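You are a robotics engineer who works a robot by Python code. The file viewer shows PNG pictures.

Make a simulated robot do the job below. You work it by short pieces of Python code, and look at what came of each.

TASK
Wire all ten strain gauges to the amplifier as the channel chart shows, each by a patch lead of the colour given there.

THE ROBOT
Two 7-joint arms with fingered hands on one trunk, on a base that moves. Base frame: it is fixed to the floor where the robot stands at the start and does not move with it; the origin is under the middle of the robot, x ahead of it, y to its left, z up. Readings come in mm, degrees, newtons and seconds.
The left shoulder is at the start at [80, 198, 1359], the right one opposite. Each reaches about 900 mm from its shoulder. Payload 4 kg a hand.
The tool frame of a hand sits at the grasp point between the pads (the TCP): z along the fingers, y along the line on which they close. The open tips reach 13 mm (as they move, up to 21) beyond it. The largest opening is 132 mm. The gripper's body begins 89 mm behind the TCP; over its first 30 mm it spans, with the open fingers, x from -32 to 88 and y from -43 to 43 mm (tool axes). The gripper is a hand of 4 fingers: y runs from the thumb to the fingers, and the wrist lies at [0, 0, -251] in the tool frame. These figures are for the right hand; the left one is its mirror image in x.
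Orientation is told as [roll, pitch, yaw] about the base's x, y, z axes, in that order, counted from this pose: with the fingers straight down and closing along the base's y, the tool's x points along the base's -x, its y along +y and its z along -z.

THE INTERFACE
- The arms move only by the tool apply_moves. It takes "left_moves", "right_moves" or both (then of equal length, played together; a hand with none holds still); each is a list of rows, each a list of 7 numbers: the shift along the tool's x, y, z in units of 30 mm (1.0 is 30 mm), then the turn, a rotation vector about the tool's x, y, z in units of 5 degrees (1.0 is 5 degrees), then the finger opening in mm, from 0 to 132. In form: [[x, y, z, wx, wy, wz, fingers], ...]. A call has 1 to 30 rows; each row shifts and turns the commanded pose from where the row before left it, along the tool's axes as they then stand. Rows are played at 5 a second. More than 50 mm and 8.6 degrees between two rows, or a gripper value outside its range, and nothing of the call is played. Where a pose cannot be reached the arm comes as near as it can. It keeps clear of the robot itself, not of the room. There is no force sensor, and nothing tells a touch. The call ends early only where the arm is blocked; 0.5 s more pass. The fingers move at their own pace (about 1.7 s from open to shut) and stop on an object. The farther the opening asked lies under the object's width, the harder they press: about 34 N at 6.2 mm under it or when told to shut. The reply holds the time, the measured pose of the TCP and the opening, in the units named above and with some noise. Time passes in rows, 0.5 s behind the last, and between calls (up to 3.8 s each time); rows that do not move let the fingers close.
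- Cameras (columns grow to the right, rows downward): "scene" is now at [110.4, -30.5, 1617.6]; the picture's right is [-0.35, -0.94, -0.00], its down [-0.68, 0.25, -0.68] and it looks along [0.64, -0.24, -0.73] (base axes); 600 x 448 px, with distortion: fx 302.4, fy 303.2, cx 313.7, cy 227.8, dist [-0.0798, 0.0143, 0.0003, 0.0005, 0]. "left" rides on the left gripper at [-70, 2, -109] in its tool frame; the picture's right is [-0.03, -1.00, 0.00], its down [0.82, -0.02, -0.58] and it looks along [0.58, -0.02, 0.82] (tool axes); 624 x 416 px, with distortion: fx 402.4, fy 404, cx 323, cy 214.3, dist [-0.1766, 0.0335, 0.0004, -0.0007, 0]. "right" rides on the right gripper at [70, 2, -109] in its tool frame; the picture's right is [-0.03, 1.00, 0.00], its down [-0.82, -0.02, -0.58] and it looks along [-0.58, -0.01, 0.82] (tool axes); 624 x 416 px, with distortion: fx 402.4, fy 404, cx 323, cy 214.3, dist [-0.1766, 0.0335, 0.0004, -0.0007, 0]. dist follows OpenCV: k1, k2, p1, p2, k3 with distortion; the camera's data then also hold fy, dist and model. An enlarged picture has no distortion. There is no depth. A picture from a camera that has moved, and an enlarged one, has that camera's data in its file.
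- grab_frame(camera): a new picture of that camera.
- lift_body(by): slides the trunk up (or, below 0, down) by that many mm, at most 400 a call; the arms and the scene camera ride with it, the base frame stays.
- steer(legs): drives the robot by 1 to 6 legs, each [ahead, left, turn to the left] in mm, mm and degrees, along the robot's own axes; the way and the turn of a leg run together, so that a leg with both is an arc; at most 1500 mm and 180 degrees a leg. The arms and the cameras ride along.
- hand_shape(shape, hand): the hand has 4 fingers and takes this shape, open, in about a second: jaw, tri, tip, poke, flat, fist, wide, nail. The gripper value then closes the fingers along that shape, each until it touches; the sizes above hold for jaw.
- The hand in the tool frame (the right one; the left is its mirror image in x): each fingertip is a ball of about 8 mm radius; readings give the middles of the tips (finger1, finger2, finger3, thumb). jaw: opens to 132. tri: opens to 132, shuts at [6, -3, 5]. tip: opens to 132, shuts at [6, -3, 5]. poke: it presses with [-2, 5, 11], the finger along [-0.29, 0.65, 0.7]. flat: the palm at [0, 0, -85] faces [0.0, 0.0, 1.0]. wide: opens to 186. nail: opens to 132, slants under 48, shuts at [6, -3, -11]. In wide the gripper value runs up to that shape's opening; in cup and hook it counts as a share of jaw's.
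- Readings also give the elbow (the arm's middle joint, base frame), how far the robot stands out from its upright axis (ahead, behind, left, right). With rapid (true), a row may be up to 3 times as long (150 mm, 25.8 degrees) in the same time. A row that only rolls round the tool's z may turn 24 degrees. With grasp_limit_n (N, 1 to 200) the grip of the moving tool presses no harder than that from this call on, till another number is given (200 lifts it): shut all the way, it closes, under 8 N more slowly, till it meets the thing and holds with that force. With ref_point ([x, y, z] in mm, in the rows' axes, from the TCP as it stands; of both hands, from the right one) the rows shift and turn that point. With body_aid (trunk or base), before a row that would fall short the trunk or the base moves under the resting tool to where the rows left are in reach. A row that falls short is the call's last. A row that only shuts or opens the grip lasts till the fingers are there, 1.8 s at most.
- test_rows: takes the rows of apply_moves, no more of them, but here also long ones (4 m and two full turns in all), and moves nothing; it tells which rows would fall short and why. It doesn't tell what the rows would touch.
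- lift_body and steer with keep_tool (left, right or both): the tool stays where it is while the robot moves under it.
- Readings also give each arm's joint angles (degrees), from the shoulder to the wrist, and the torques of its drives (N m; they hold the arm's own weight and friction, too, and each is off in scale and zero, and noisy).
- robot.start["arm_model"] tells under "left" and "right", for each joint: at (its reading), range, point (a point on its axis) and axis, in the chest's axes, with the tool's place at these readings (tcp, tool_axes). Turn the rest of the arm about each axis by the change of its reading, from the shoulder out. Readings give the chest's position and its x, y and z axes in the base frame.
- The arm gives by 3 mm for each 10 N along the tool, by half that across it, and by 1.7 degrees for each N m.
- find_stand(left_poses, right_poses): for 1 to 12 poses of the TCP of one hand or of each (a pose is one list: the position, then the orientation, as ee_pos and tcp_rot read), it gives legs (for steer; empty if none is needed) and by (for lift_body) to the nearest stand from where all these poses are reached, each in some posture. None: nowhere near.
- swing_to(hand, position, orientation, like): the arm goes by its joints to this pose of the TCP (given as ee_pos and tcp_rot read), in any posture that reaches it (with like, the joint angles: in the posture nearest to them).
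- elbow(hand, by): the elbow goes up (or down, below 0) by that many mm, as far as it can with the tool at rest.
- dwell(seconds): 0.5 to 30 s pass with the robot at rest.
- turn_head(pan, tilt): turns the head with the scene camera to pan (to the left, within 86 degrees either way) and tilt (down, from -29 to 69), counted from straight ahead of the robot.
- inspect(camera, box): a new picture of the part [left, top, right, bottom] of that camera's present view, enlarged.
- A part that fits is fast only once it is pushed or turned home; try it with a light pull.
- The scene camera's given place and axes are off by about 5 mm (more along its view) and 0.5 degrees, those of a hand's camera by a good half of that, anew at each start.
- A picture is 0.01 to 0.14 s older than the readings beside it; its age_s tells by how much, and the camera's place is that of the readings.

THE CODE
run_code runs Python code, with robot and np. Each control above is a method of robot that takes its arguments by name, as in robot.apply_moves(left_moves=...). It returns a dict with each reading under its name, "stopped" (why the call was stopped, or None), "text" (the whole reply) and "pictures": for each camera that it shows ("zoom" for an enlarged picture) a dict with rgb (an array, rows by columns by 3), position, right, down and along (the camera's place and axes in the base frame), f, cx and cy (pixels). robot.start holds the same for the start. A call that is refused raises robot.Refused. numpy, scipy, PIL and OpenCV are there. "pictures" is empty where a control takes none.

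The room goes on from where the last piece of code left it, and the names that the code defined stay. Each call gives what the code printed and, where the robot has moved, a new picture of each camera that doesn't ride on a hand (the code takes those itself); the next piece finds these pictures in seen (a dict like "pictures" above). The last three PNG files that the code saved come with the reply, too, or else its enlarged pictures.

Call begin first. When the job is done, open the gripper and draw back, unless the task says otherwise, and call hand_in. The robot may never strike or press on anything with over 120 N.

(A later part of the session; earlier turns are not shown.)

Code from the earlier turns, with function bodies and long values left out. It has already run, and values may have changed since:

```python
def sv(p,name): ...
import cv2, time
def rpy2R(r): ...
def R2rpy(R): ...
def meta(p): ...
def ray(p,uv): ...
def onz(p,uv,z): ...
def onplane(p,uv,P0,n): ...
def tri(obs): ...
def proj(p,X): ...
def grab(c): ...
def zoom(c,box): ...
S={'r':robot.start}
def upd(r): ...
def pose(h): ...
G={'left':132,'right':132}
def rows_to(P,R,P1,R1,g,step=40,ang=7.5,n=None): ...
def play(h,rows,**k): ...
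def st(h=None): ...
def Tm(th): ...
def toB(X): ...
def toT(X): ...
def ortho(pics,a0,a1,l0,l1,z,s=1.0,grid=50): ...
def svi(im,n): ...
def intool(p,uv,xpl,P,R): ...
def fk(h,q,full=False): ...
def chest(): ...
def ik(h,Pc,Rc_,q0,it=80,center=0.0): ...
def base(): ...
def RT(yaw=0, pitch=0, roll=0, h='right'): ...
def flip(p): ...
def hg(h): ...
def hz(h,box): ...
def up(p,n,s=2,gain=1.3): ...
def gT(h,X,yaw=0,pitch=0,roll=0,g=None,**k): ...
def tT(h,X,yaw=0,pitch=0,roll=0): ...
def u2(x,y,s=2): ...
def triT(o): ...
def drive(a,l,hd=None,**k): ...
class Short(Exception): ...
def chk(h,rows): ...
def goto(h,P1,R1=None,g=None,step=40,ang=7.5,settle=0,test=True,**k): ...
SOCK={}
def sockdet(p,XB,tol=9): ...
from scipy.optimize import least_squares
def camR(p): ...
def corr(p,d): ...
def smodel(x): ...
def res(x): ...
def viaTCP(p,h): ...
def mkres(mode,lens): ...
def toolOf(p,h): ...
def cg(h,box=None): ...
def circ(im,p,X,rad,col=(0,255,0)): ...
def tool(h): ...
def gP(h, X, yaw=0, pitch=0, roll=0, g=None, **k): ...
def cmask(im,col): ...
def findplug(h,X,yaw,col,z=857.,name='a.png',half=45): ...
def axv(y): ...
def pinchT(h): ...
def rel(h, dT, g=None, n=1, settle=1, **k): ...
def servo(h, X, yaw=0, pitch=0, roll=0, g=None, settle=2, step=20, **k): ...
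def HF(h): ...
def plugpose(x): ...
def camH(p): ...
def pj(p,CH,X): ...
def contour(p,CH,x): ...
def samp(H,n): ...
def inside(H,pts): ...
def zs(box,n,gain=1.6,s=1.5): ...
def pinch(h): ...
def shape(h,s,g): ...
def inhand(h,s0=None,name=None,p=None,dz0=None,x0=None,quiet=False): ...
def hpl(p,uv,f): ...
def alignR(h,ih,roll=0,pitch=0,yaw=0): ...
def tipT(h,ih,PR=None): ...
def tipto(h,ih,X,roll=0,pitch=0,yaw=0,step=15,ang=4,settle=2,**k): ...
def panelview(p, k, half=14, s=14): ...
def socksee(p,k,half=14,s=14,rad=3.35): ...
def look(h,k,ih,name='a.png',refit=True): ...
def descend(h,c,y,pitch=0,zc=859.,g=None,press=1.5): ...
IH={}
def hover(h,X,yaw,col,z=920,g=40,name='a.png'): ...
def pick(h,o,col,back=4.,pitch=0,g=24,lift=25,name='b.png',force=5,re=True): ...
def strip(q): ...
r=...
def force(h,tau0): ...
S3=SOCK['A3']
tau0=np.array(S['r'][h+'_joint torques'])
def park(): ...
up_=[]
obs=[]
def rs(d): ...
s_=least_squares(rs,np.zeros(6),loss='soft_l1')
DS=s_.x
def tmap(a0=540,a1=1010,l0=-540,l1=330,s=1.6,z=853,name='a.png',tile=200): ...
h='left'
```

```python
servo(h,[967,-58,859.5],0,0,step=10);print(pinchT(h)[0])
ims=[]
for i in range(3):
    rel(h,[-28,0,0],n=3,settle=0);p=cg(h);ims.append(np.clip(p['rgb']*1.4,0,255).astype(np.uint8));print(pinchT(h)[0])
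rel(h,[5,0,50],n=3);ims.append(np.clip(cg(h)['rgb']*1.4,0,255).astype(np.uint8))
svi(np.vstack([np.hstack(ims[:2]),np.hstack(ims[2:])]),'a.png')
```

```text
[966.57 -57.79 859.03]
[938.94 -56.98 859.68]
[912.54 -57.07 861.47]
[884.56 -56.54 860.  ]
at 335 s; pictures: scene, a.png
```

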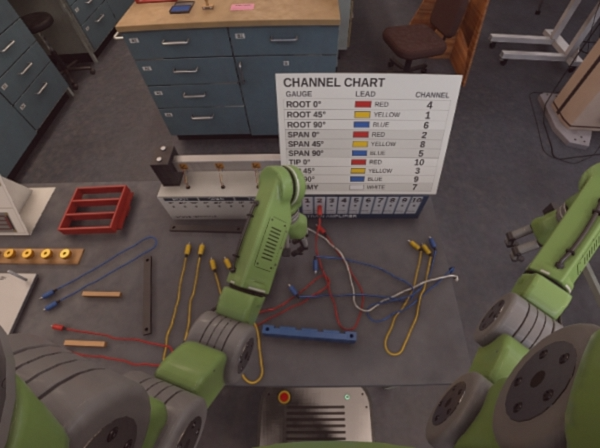

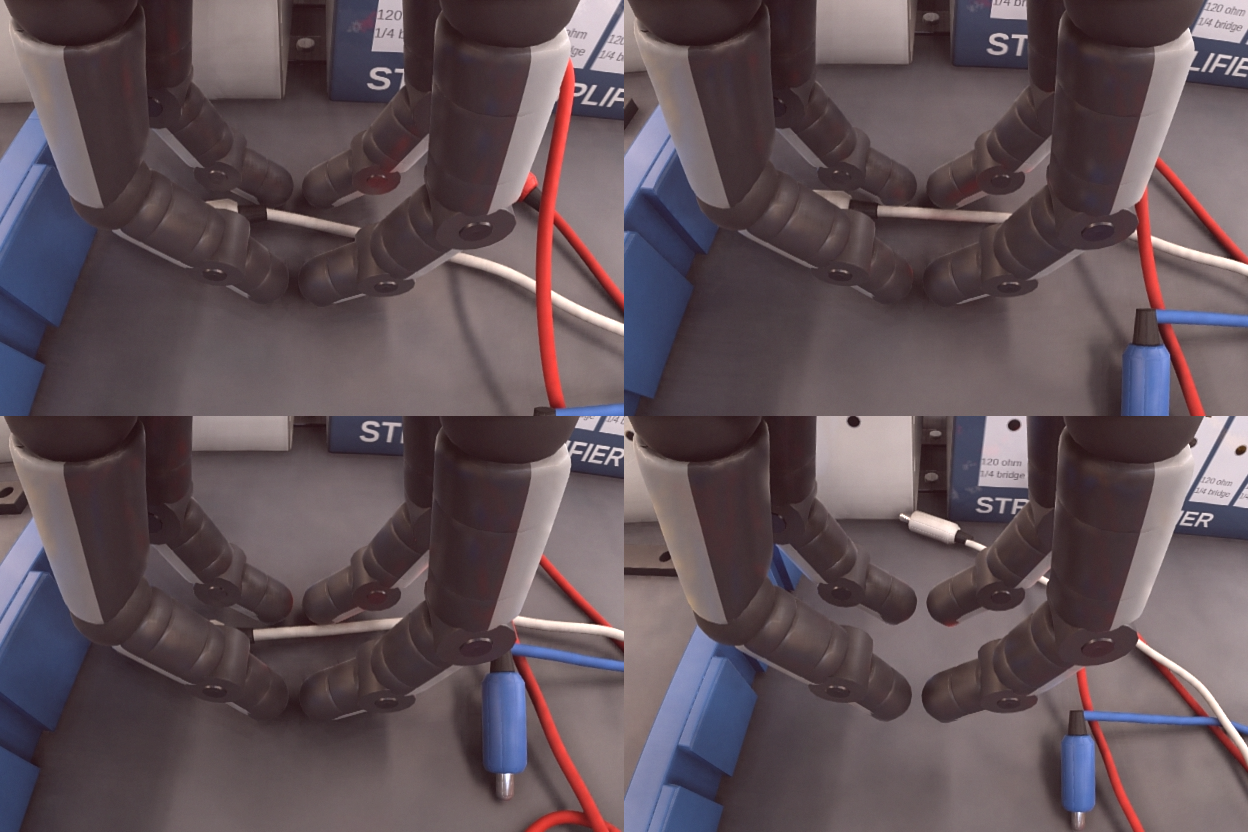

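```python
gP(h,[935,-70,965],0,0,g=110,settle=6)
p=cg(h);up(p,'a.png')
svi(ortho([p],820,1010,-200,40,855,4.5,25),'b.png')
print(S['r']['left_fingertips'])
```

```text
[[-17.8, 62.3, 4.5], [17.8, 62.3, 5.5], [18.2, -63.3, 6.4], [-19.2, -62.0, 6.0]]
at 338 s; pictures: scene, a.png, b.png
```

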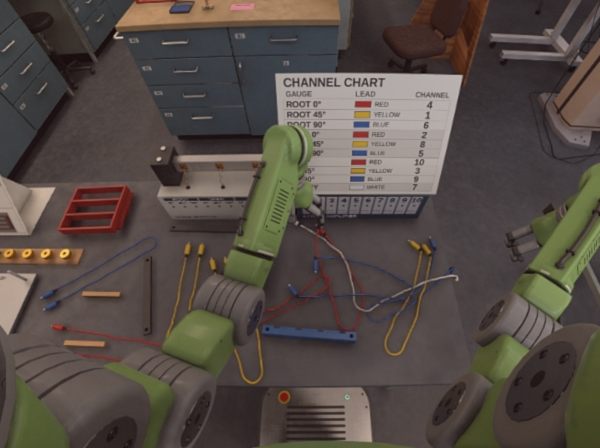

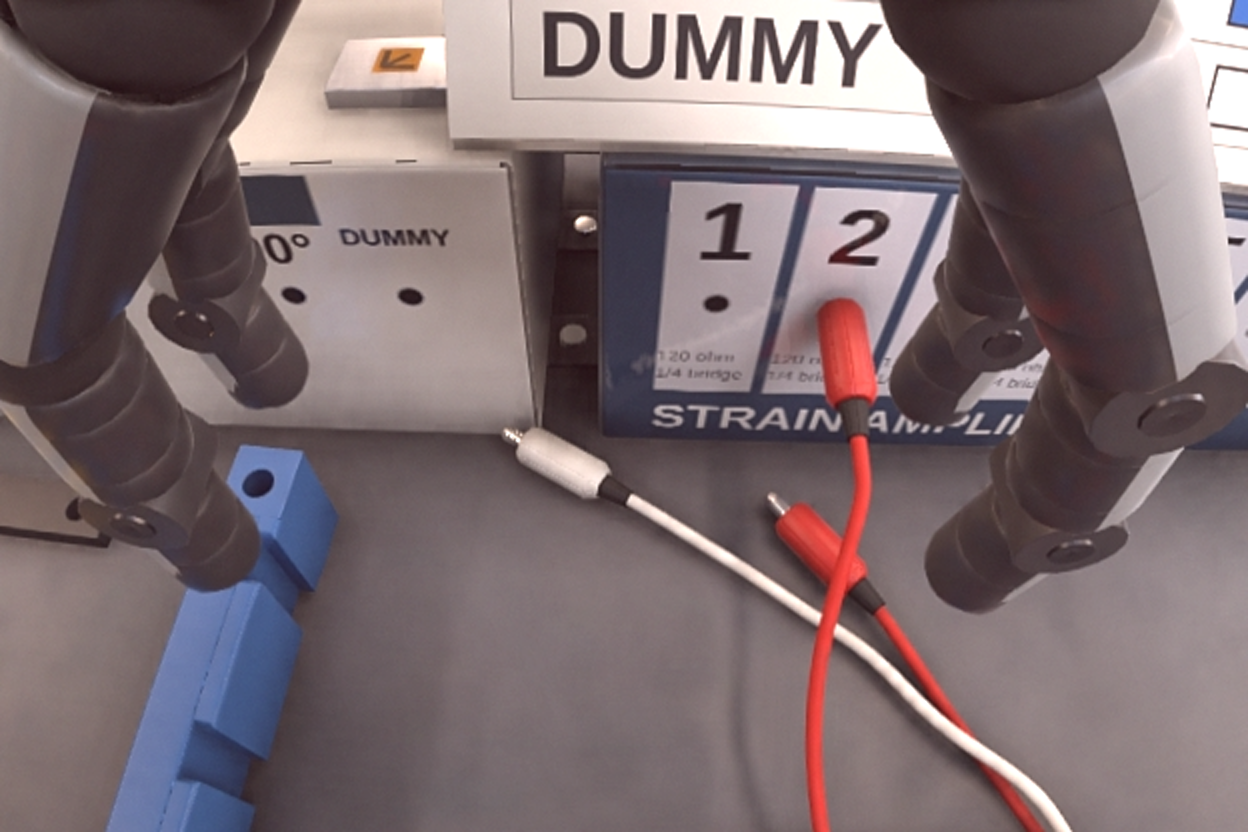

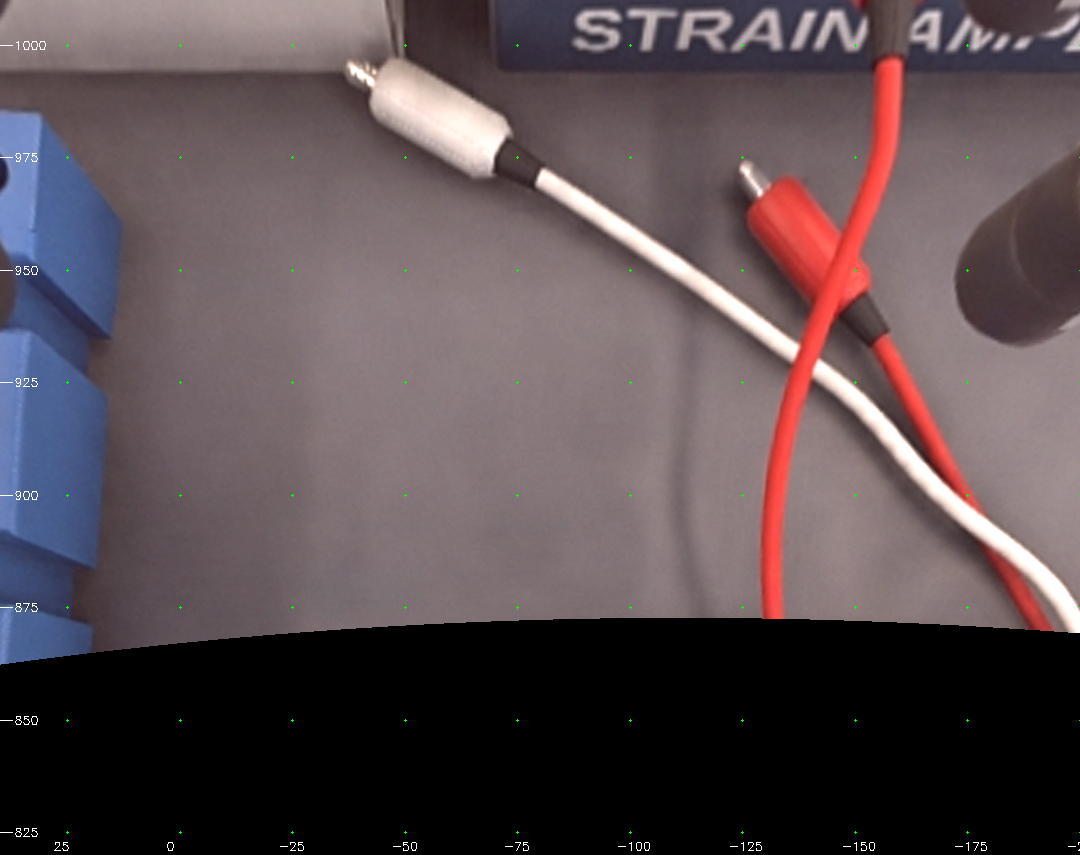

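```python
DONE={'A2':'R'}
def aim(h,k,roll=0,pitch=0,name='a.png'):
    ih=IH[h]
    ih=inhand(h,ih['s0'],x0=ih['x'],dz0=ih['dz0'])|{q:ih[q] for q in('s0','dz0')}
    tipto(h,ih,SOCK[k]+[-14,0,0],roll,pitch)
    ih,X,e=look(h,k,ih,name=None)
    assert max(abs(e[1:]))<6,e
    rel(h,[e[0]-4.5,e[1],e[2]],n=2,settle=2)
    ih,X,e=look(h,k,ih,name=name)
    if max(abs(e[1:]))>.5: rel(h,[0,e[1],e[2]],n=1,settle=1)
    IH[h]=ih;return e
def push(h,k,name='b.png',fmax=19,grip=25):
    ih=IH[h];q=ih;ims=[];tau0=np.mean([rel(h,[0,0,0],settle=0,grasp_limit_n=grip)[h+'_joint torques'] for i in range(1)],0);ok=False;log=[]
    for i in range(16):
        r=rel(h,[2.5,0,0],settle=1);F=force(h,tau0)
        q=inhand(h,None,x0=q['x'],dz0=ih['dz0'],quiet=True);d=tipT(h,q,q['p']['tool'])-SOCK[k];slip=ih['x'][0]-q['x'][0]
        log.append(d[0]);print('  depth',d,'F',F,'slip %.1f pitch %.1f'%(slip,q['x'][4]));ims.append(strip(q)[:,30:200])
        if F[0]>fmax and d[0]>7.5: ok=True;break
        if F[0]>fmax+5 or (F[0]>11 and d[0]<2.2) or slip>5:break
    ims=ims[1::2]+ims[-1:]
    if name:svi(np.hstack(ims),name)
    S['tau0']=tau0;S['q']=q;return ok
def unload(h,target=0):
    for i in range(6):
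        F=force(h,S['tau0'])
        if abs(F[0]-target)<2:break
        rel(h,[np.clip((target-F[0])/2.1,-7,7),0,0],settle=1)
    return force(h,S['tau0'])
def release(h,k,col,g=20,name='c.png'):
    unload(h,0);a0=pinchT(h)[0][0];F=unload(h,-5);a1=pinchT(h)[0][0];print('pull',F,'moved %.1f'%(a1-a0));unload(h,0)
    R=pose(h)[1];upv=toT(-R[:,2])
    rel(h,[0,0,0],g=g,settle=3,grasp_limit_n=5)
    rel(h,upv*14,n=2,settle=0);rel(h,upv*20+[-10,0,0],n=2,settle=1)
    DONE[k]=col
    p=cg(h,[170,90,430,340]);
    if name:up(p,name,1,1.5)
gP(h,[800,-70,970],20,0)
shape(h,'nail',40)
o=hover(h,[770,-65],35,'B')
```

```text
plug [768.61 -62.26] yaw 35.2 L 29.2 W 13.1
at 344 s; pictures: scene, a.png
```

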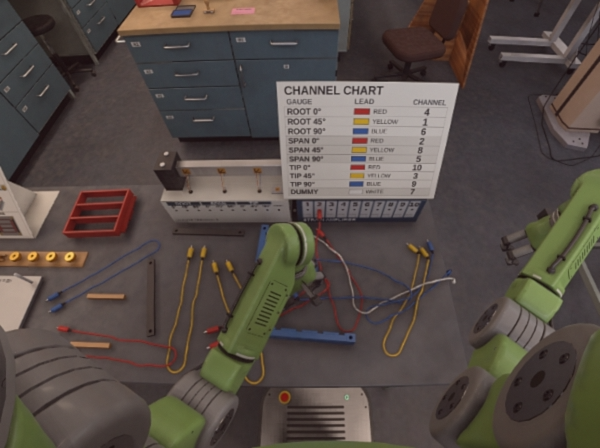

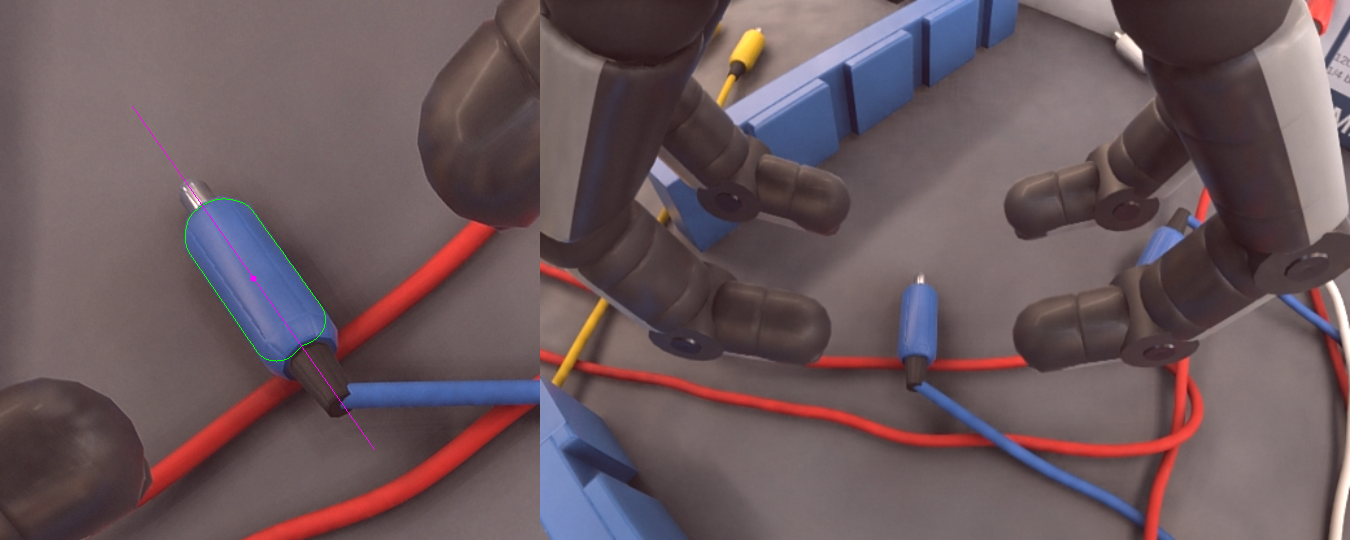

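```python
def descend(h,c,y,pitch=0,zc=860.,g=None,press=1.5):
    servo(h,[*c,zc+9],y,pitch,g=g,step=10,settle=2)
    X=pinchT(h)[0];rel(h,np.r_[c,zc+3]-X,settle=1);tau0=np.array(S['r'][h+'_joint torques'])
    X=pinchT(h)[0];d=np.r_[c,zc-press]-X;d[:2]*=.7;rel(h,d,settle=1)
    print('down',pinchT(h)[0],'aim',c,'F',force(h,tau0))
def pick(h,o,col,s=19.,pitch=0,g=22,lift=25,name='b.png',fo=5,re=True,zc=860.):
    c,y=o[0]-(s+2-o[2]/2)*axv(o[1]),o[1]
    servo(h,[*c,886],y,pitch,g=g)
    if re:
        o2=findplug(h,o[0],y,col,name=None)
        if o2 is not None and abs(o2[2]-o[2])<1.5 and np.linalg.norm(o2[0]-o[0])<4:o=o2
    c,y=o[0]-(s+2-o[2]/2)*axv(o[1]),o[1]
    descend(h,c,y,pitch,zc=zc,press=1)
    r=rel(h,[0,0,0],g=0,settle=5,grasp_limit_n=fo)
    p0=cg(h,[228,100,378,250])
    r=rel(h,[0,0,lift],n=max(1,int(lift/8)),settle=1)
    j1=inhand(h,s,dz0=-6);print(r['t'],np.array(r[h+'_fingertips'])[:,1:].ravel())
    IH[h]=j1|{'s0':j1['x'][0],'dz0':-6}
    if name:svi(np.hstack([np.clip(p0['rgb']*1.5,0,255).astype(np.uint8),j1['v']]),name)
    return IH[h]
ih=pick(h,o,'B',pitch=-5)
```

```text
plug [762.67 -68.34] yaw -16.8 L 14.9 W 12.4
down [763.26 -65.63 860.23] aim [763.37 -65.95] F [ 0.07  1.33 -1.51]
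left s 19.9 dy -2.3 dz -4.9 yaw 1.7 pitch 31.0 tip [27.99 -1.46 11.09] score 10
352.2 [  9.2 -13.4   6.8 -12.6  -6.7 -12.8  -3.3 -10.9]
at 352 s; pictures: scene, b.png
```

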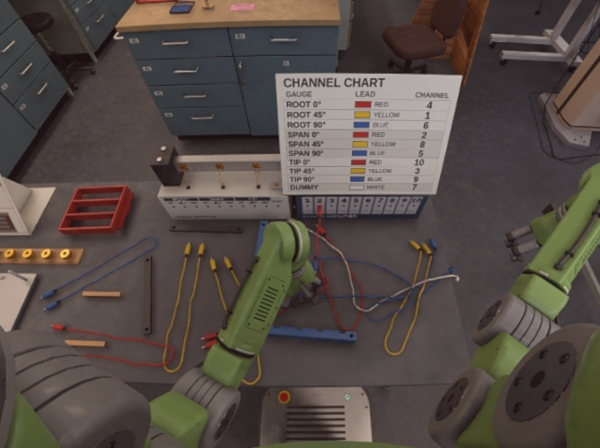

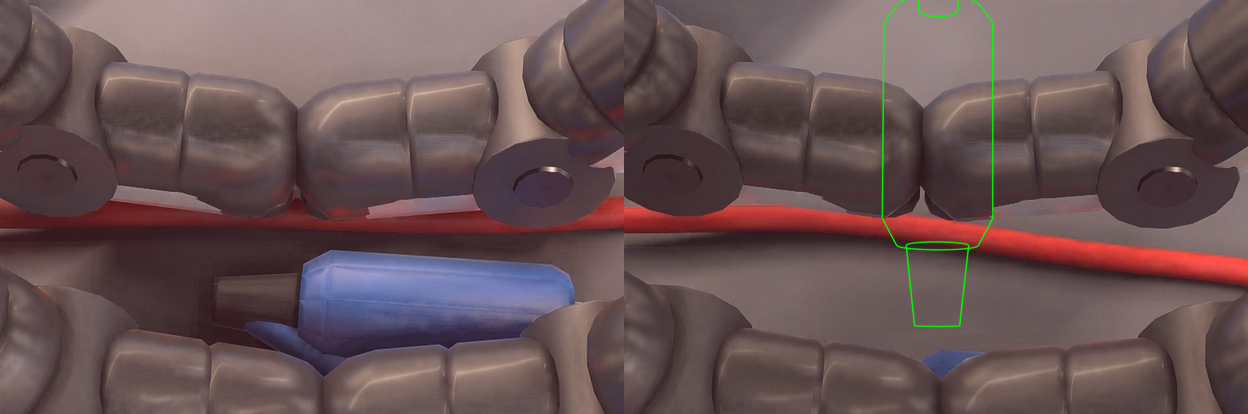

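```python
up(cg(h),'a.png')
zs([190,255,370,385],'b.png',s=2)
```

```text
at 352 s; pictures: a.png, b.png
```

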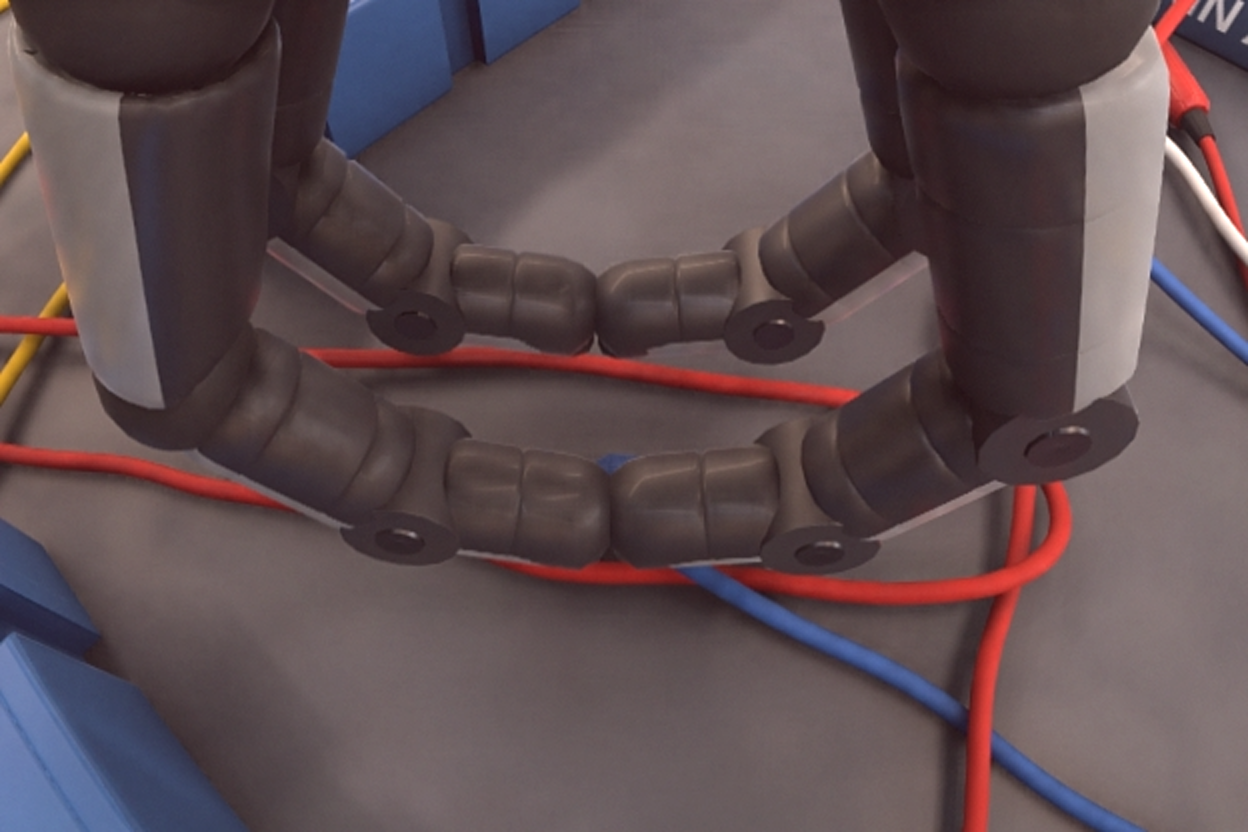

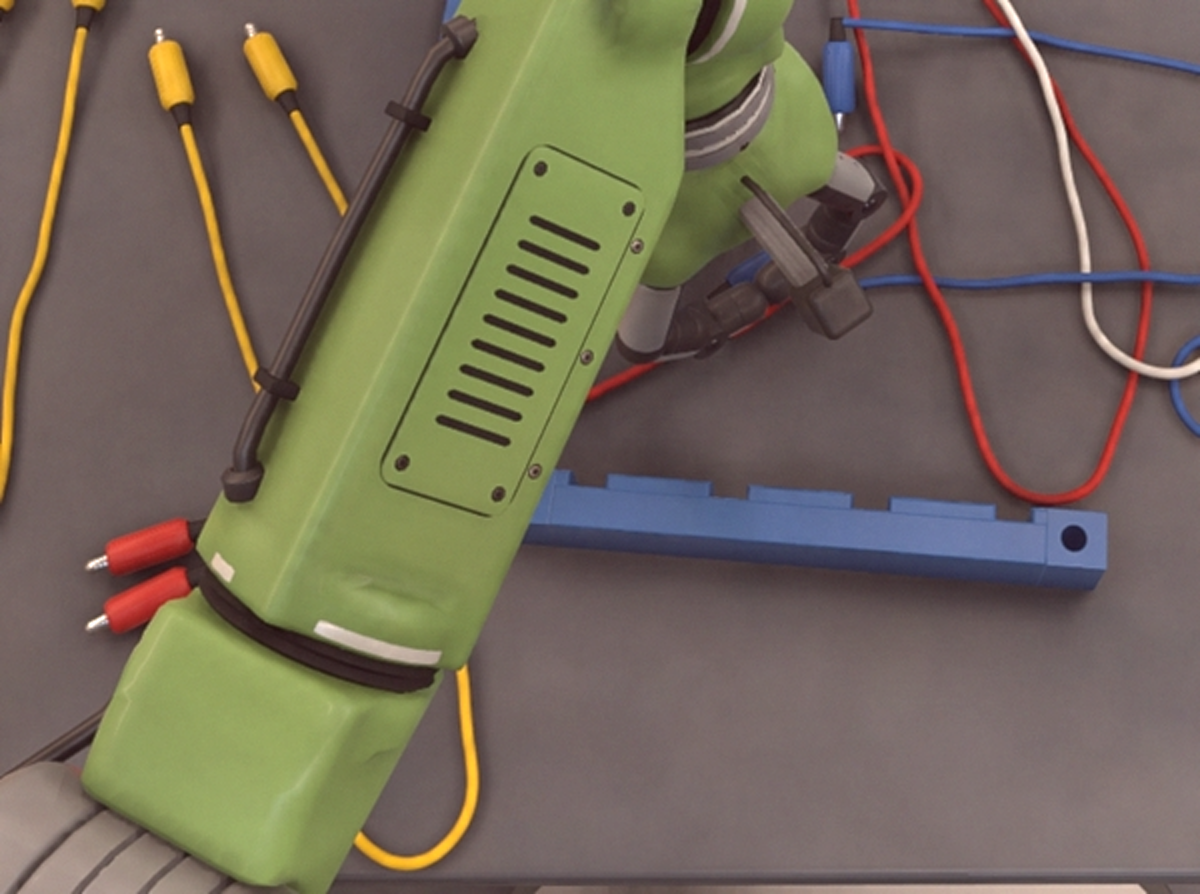

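```python
rel(h,[0,0,-15],n=2);rel(h,[0,0,0],g=30,settle=3);rel(h,[0,0,50],n=4)
up(cg(h),'b.png',1.5)
park();M=tmap()
```

```text
at 361 s; pictures: scene, b.png, a.png
```

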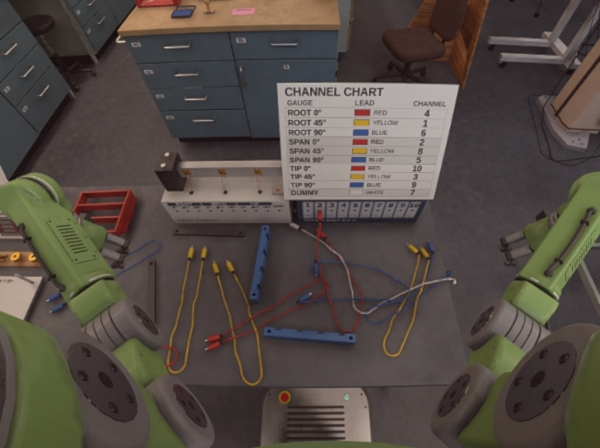

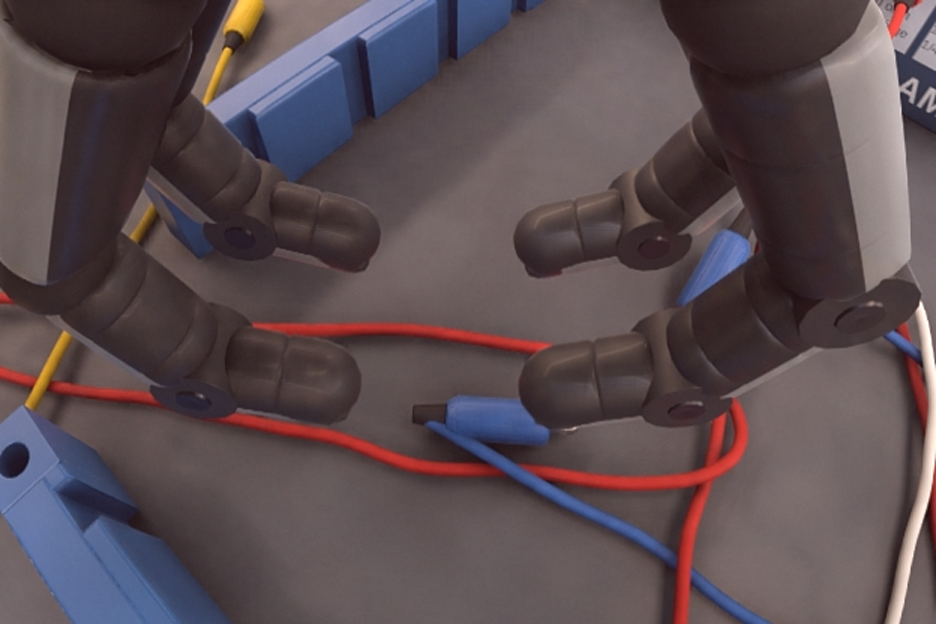

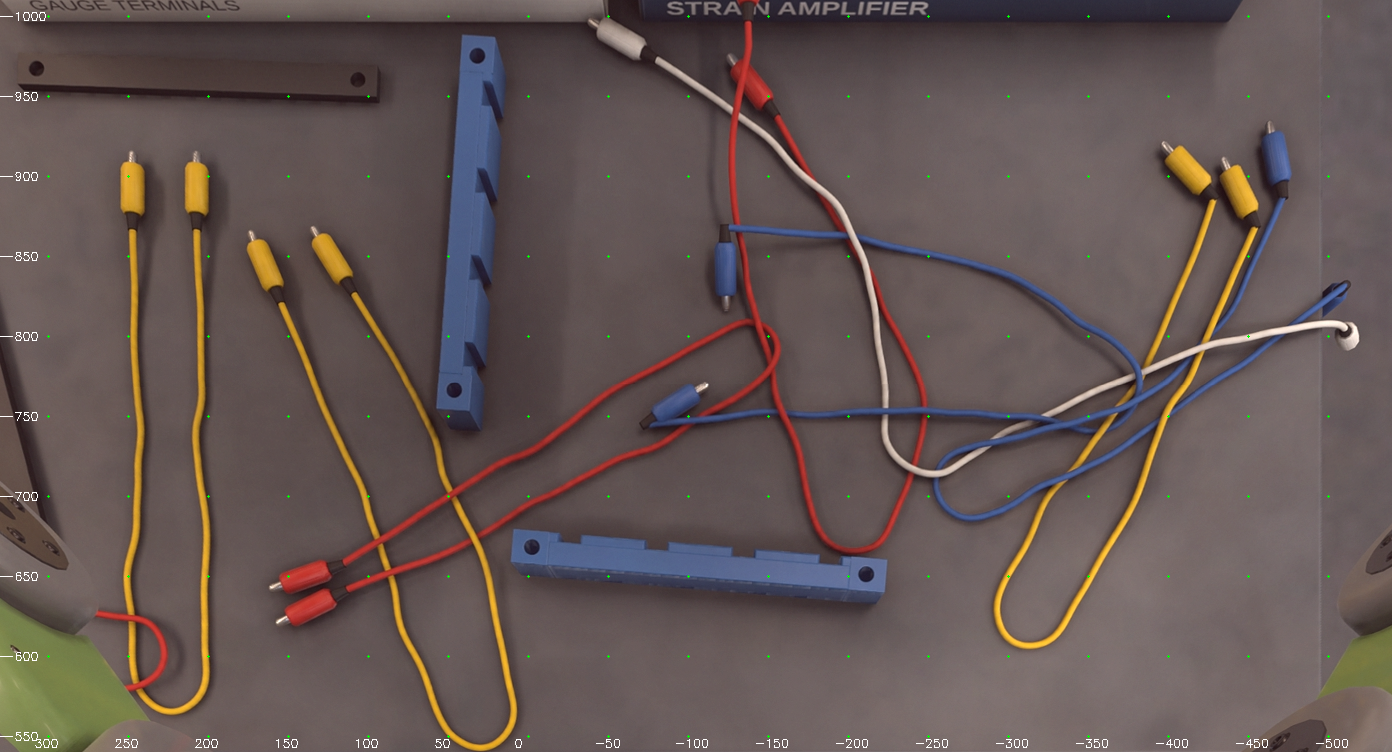

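```python
class Moved(Exception):pass
def pick(h,o,col,s=19.,pitch=0,g=22,lift=25,name='b.png',fo=5,re=True,zc=860.,side=0):
    c,y=o[0]-(s+2-o[2]/2)*axv(o[1]),o[1]
    servo(h,[*c,886],y,pitch,g=g)
    if re:
        o2=findplug(h,o[0],y,col,name='low.png')
        if o2 is None or abs(o2[2]-o[2])>2.5 or np.linalg.norm(o2[0]-o[0])>6: raise Moved(str(o2))
        o=o2
    c,y=o[0]-(s+2-o[2]/2)*axv(o[1])+side*axv(o[1]+90),o[1]
    descend(h,c,y,pitch,zc=zc,press=1)
    pd=cg(h,[198,90,408,290])
    r=rel(h,[0,0,0],g=0,settle=5,grasp_limit_n=fo)
    r=rel(h,[0,0,lift],n=max(1,int(lift/8)),settle=1)
    j1=inhand(h,s,dz0=-6);print(r['t'],np.array(r[h+'_fingertips'])[:,1:].ravel())
    IH[h]=j1|{'s0':j1['x'][0],'dz0':-6}
    if name:svi(np.hstack([np.clip(pd['rgb']*1.5,0,255).astype(np.uint8),j1['v']]),name)
    return IH[h]
gP(h,[820,100,990],0,0)
gP(h,[780,-80,970],-50,0)
o=hover(h,[758,-93],-57,'B')
```

```text
plug [755.55 -90.47] yaw -55.3 L 32.3 W 13.2
at 367 s; pictures: scene, a.png
```

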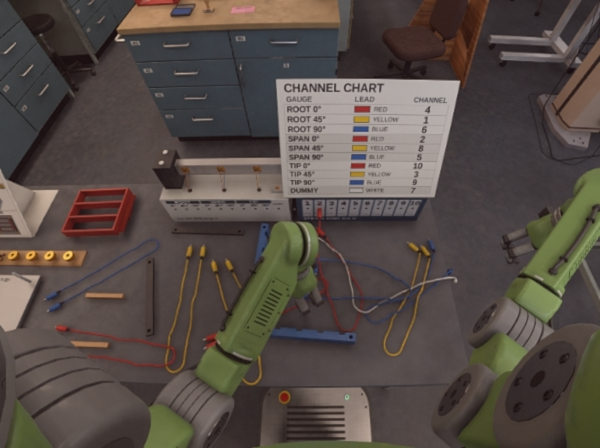

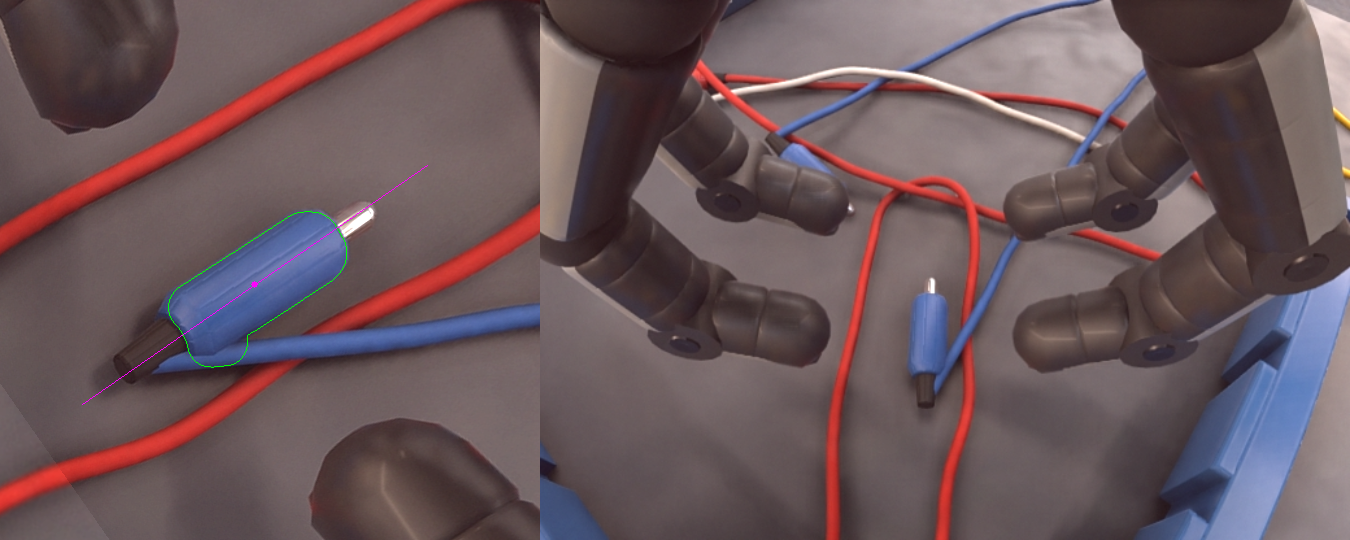

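```python
def topview(h,c,half=60,s=5,z=853,name='a.png'):
    p=cg(h);im=ortho([p],c[0]-half,c[0]+half,c[1]-half,c[1]+half,z,s,20)
    big=cv2.resize(np.clip(p['rgb']*1.3,0,255).astype(np.uint8),(int(624*im.shape[0]/416),im.shape[0]))
    svi(np.hstack([im,big]),name);return p
gP(h,[770,-120,950],20,0)
gP(h,[753,-180,925],88,0,g=44,settle=2)
p=topview(h,[753,-180]);st(h)
```

```text
left [630.9, -456.4, 914.1] [-0.1, -0.2, -113.3] g 41.9 q [-43.5, 0.7, 20.5, 90.5, 122.1, 145.4, 163.5] elb [504.2, -181.6, 1088.0]
t 371.7 base [318.2, -252.2, -21.2] chest [318.8, -255.7, 1399.8]
at 372 s; pictures: scene, a.png
```

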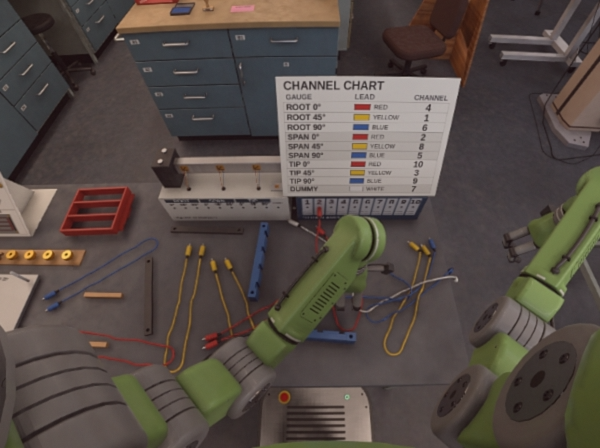

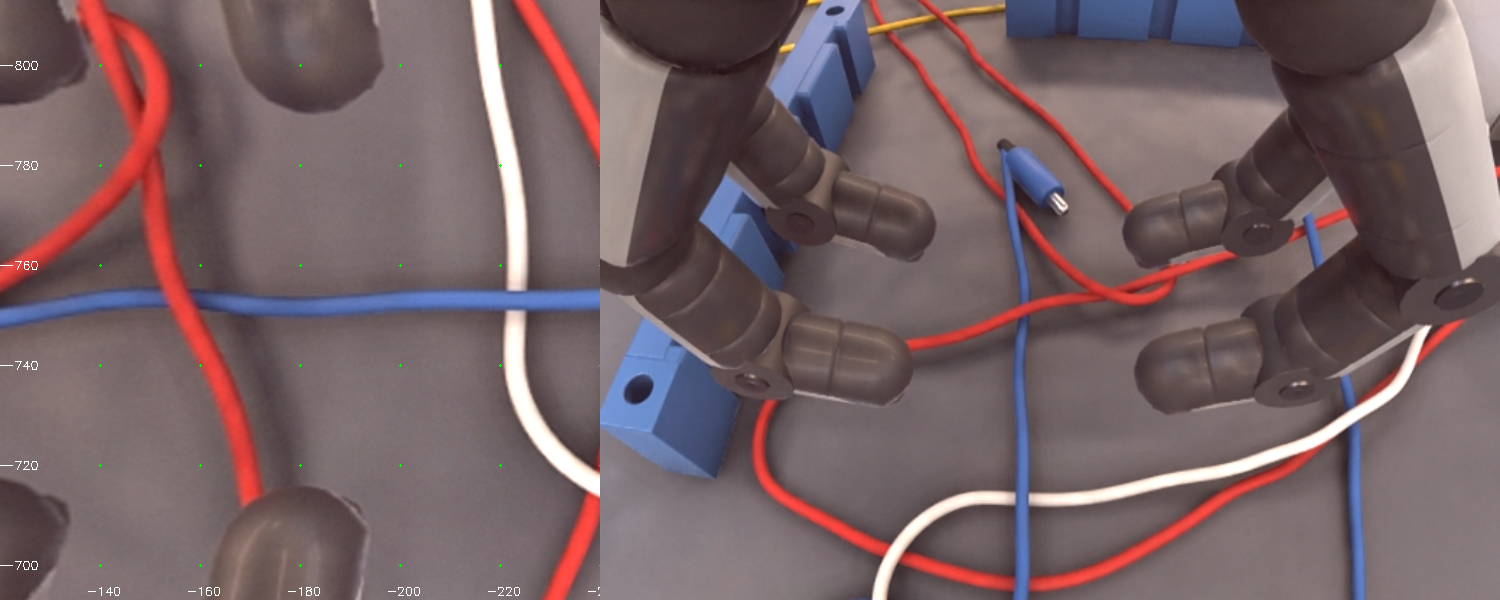

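```python
def two(h,ps,name='a.png'):
    svi(np.clip(np.hstack([p['rgb'] for p in ps])*1.4,0,255).astype(np.uint8),name)
c=np.array([752,-183.]);y=90
servo(h,[*c,885],y,-5,g=14)
descend(h,c,y,-5,zc=860,press=1.5)
r=rel(h,[0,0,0],g=0,settle=4,grasp_limit_n=2);print(r[h+'_fingertips'])
p1=cg(h,[198,90,408,290])
r=rel(h,[0,0,32],n=4);print(r[h+'_fingertips'])
two(h,[p1,cg(h,[198,90,408,290])]);up(cg(h),'b.png',1.5)
```

```text
Traceback (most recent call last):
  File "code62", line 5, in <module>
    servo(h,[*c,885],y,-5,g=14)
    ~~~~~^^^^^^^^^^^^^^^^^^^^^^
  File "code27", line 14, in servo
    rows=rows_to(P,R,P1,R1,G[h],step);chk(h,rows)
                                      ~~~^^^^^^^^
  File "code21", line 9, in chk
    if 'every row is in reach' not in t: raise Short(t)
                                         ^^^^^^^^^^^^^^
Short: left hand would fall short: row 3 (row 3: joint 7 at its end (1 is at the shoulder); short by 10.0 mm and 1.0 degrees; another posture of the arm reaches the last pose; with body_aid the robot looks for a place from which the rows are in reach)
left fingertips at the last pose, as now bent (base frame): [[648.0, -485.0, 886.0], [661.0, -451.0, 882.0], [605.0, -430.0, 883.0], [592.0, -464.0, 885.0]]
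at 372 s; pictures: scene
```

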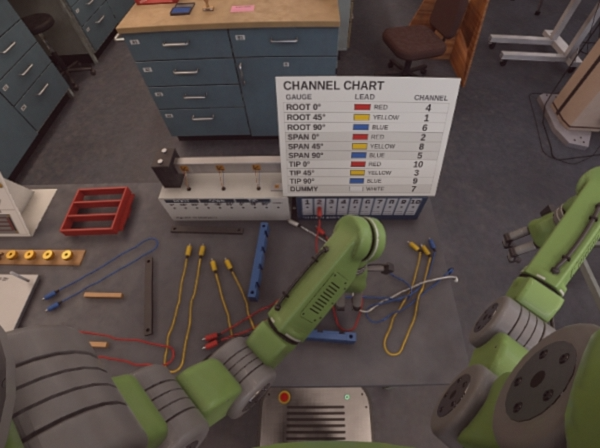

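```python
def park1(h,dl=450):
    b=toT(base()[0]);sg=1 if h=='left' else -1
    X=pinchT(h)[0]
    if X[2]<985:rel(h,[-20 if X[0]>940 else 0,0,995-X[2]],n=3,settle=0)
    gP(h,[b[0]+440,b[1]+sg*dl,1005],0,0)
G['left']=40
park1('left');h='right'
gP(h,[780,-400,990],40,0,g=40)
gP(h,[753,-190,950],90,0)
servo(h,[*c,885],y,-5,g=14)
descend(h,c,y,-5,zc=860,press=1.5)
p0=cg(h,[198,90,408,290])
r=rel(h,[0,0,0],g=0,settle=4,grasp_limit_n=2);print(r[h+'_fingertips'])
p1=cg(h,[198,90,408,290])
r=rel(h,[0,0,32],n=4);print(r[h+'_fingertips'])
two(h,[p0,p1]);up(cg(h),'b.png',1.5)
```

```text
Traceback (most recent call last):
  File "code63", line 6, in park1
    gP(h,[b[0]+440,b[1]+sg*dl,1005],0,0)
    ~~^^^^^^^^^^^^^^^^^^^^^^^^^^^^^^^^^^
  File "code26", line 9, in gP
    R=RT(yaw,pitch,roll,h);return goto(h,toB(X)-R@pinch(h),R,g,**k)
                                  ~~~~^^^^^^^^^^^^^^^^^^^^^^^^^^^^^
  File "code21", line 15, in goto
    if test:chk(h,rows)
            ~~~^^^^^^^^
  File "code21", line 9, in chk
    if 'every row is in reach' not in t: raise Short(t)
                                         ^^^^^^^^^^^^^^
Short: left hand would fall short: row 9 (row 9: the arm would meet the robot's body; short by 28.0 mm and 5.0 degrees; another posture of the arm reaches the last pose; with body_aid the robot looks for a place from which the rows are in reach)
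left fingertips at the last pose, as now bent (base frame): [[845.0, -4.0, 1005.0], [879.0, -17.0, 1004.0], [899.0, 36.0, 1005.0], [864.0, 49.0, 1004.0]]
at 373 s; pictures: scene
```

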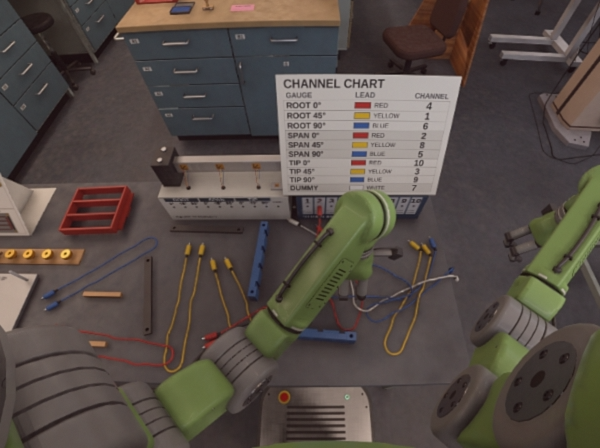

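```python
def travel(h,X,yaw=0,pitch=0,roll=0,**k):
    try: return gP(h,X,yaw,pitch,roll,**k)
    except Short as e:
        b=toT(base()[0]);X0=pinchT(h)[0];sg=1 if h=='left' else -1
        W=[min(b[0]+500,900),np.clip(b[1]+sg*200,min(X0[1],X[1]),max(X0[1],X[1])),max(X[2],X0[2])]
        kk={q:v for q,v in k.items() if q!='settle'}
        gP(h,W,0,0,**kk);return gP(h,X,yaw,pitch,roll,**k)
def park1(h,dl=450):
    b=toT(base()[0]);sg=1 if h=='left' else -1
    X=pinchT(h)[0]
    if X[2]<985:rel(h,[-20 if X[0]>940 else 0,0,995-X[2]],n=3,settle=0)
    travel(h,[b[0]+440,b[1]+sg*dl,1005])
def park():
    park1('left',500);park1('right',500)
park1('left');h='right'
travel(h,[800,-400,990],40,0,g=40)
travel(h,[753,-190,950],90,0)
servo(h,[*c,885],y,-5,g=14)
descend(h,c,y,-5,zc=860,press=1.5)
p0=cg(h,[198,90,408,290])
r=rel(h,[0,0,0],g=0,settle=4,grasp_limit_n=2);print(r[h+'_fingertips'])
p1=cg(h,[198,90,408,290])
r=rel(h,[0,0,32],n=4);print(r[h+'_fingertips'])
two(h,[p0,p1]);up(cg(h),'b.png',1.5)
```

```text
down [ 752.89 -181.71  858.56] aim [ 752. -183.] F [ 0.11 -0.36 -1.07]
[[17.9, 6.8, -9.0], [-18.1, 8.1, -9.8], [-18.3, -7.2, -9.9], [19.4, -6.5, -10.0]]
[[17.9, 6.8, -9.0], [-18.1, 8.1, -9.8], [-17.7, -7.4, -9.0], [19.4, -6.5, -10.0]]
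at 389 s; pictures: scene, a.png, b.png
```

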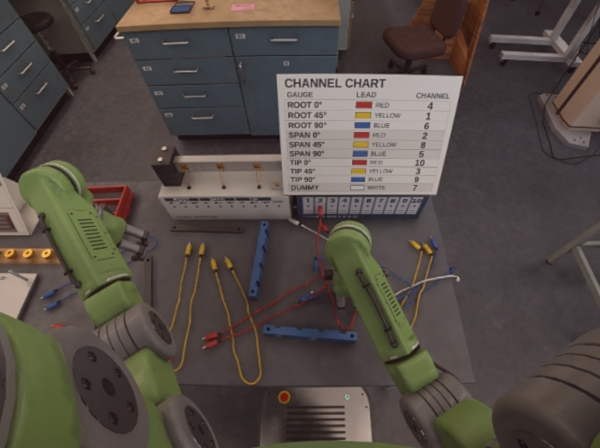

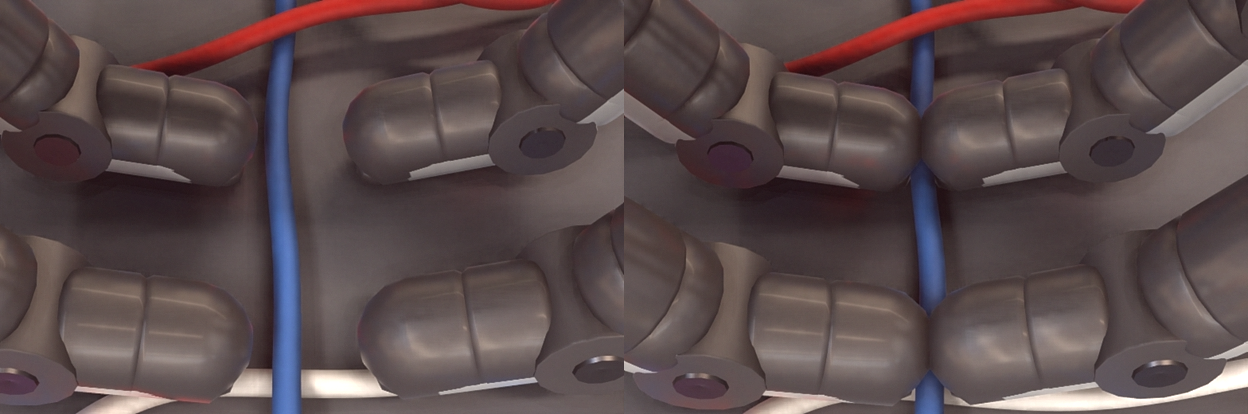

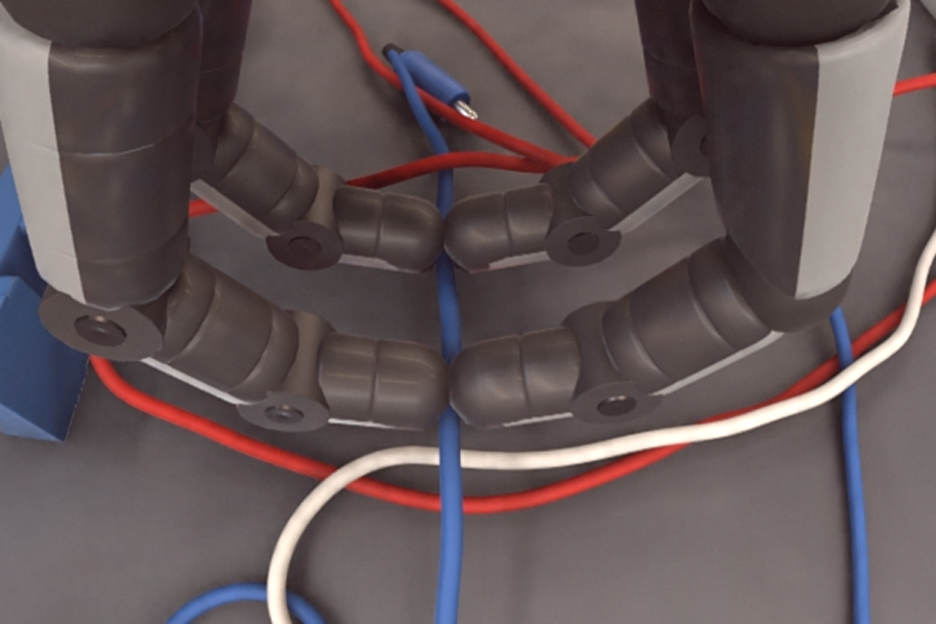

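```python
gP(h,[755,-190,965],85,-5,step=15,settle=1)
up(cg(h),'a.png',1.5);zs([230,215,470,385],'b.png',s=1.5)
```

```text
at 391 s; pictures: scene, a.png, b.png
```

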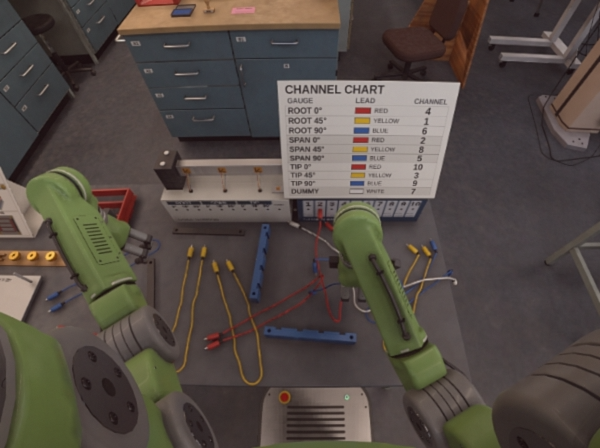

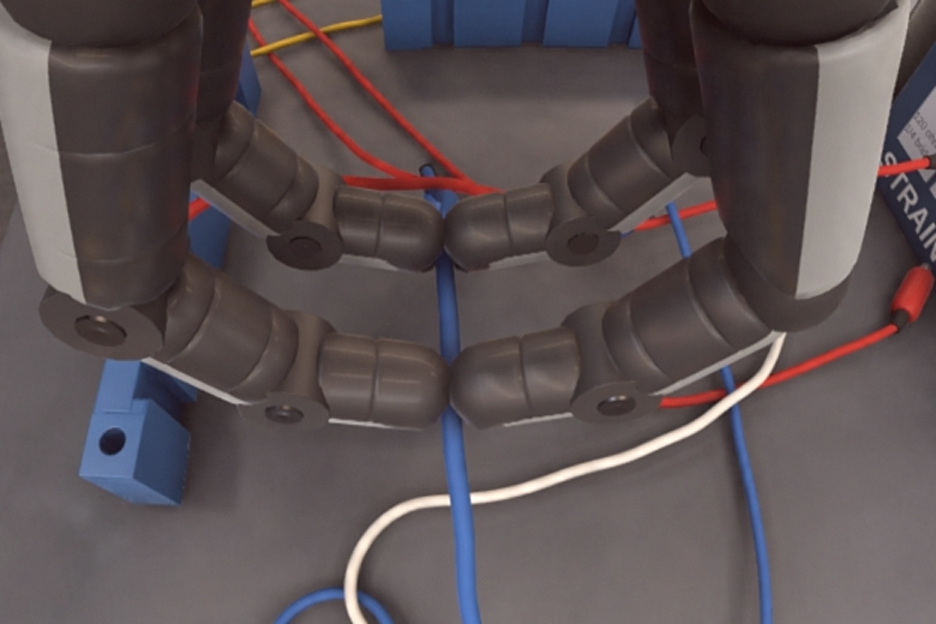

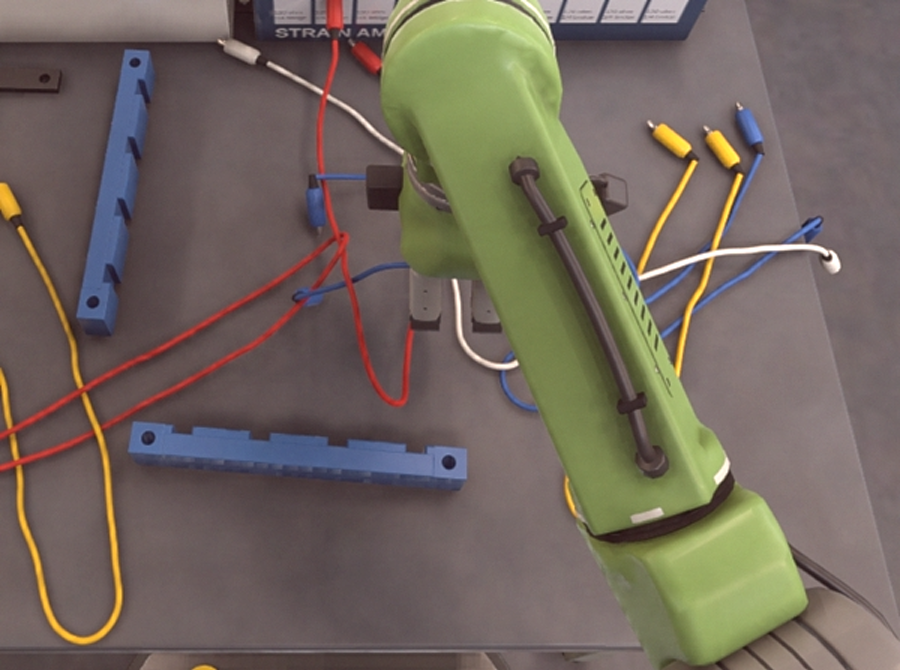

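```python
gP(h,[790,-235,1030],75,-5,step=15,settle=2)
up(cg(h),'a.png',1.5);zs([230,215,470,385],'b.png',s=1.5)
```

```text
at 393 s; pictures: scene, a.png, b.png
```

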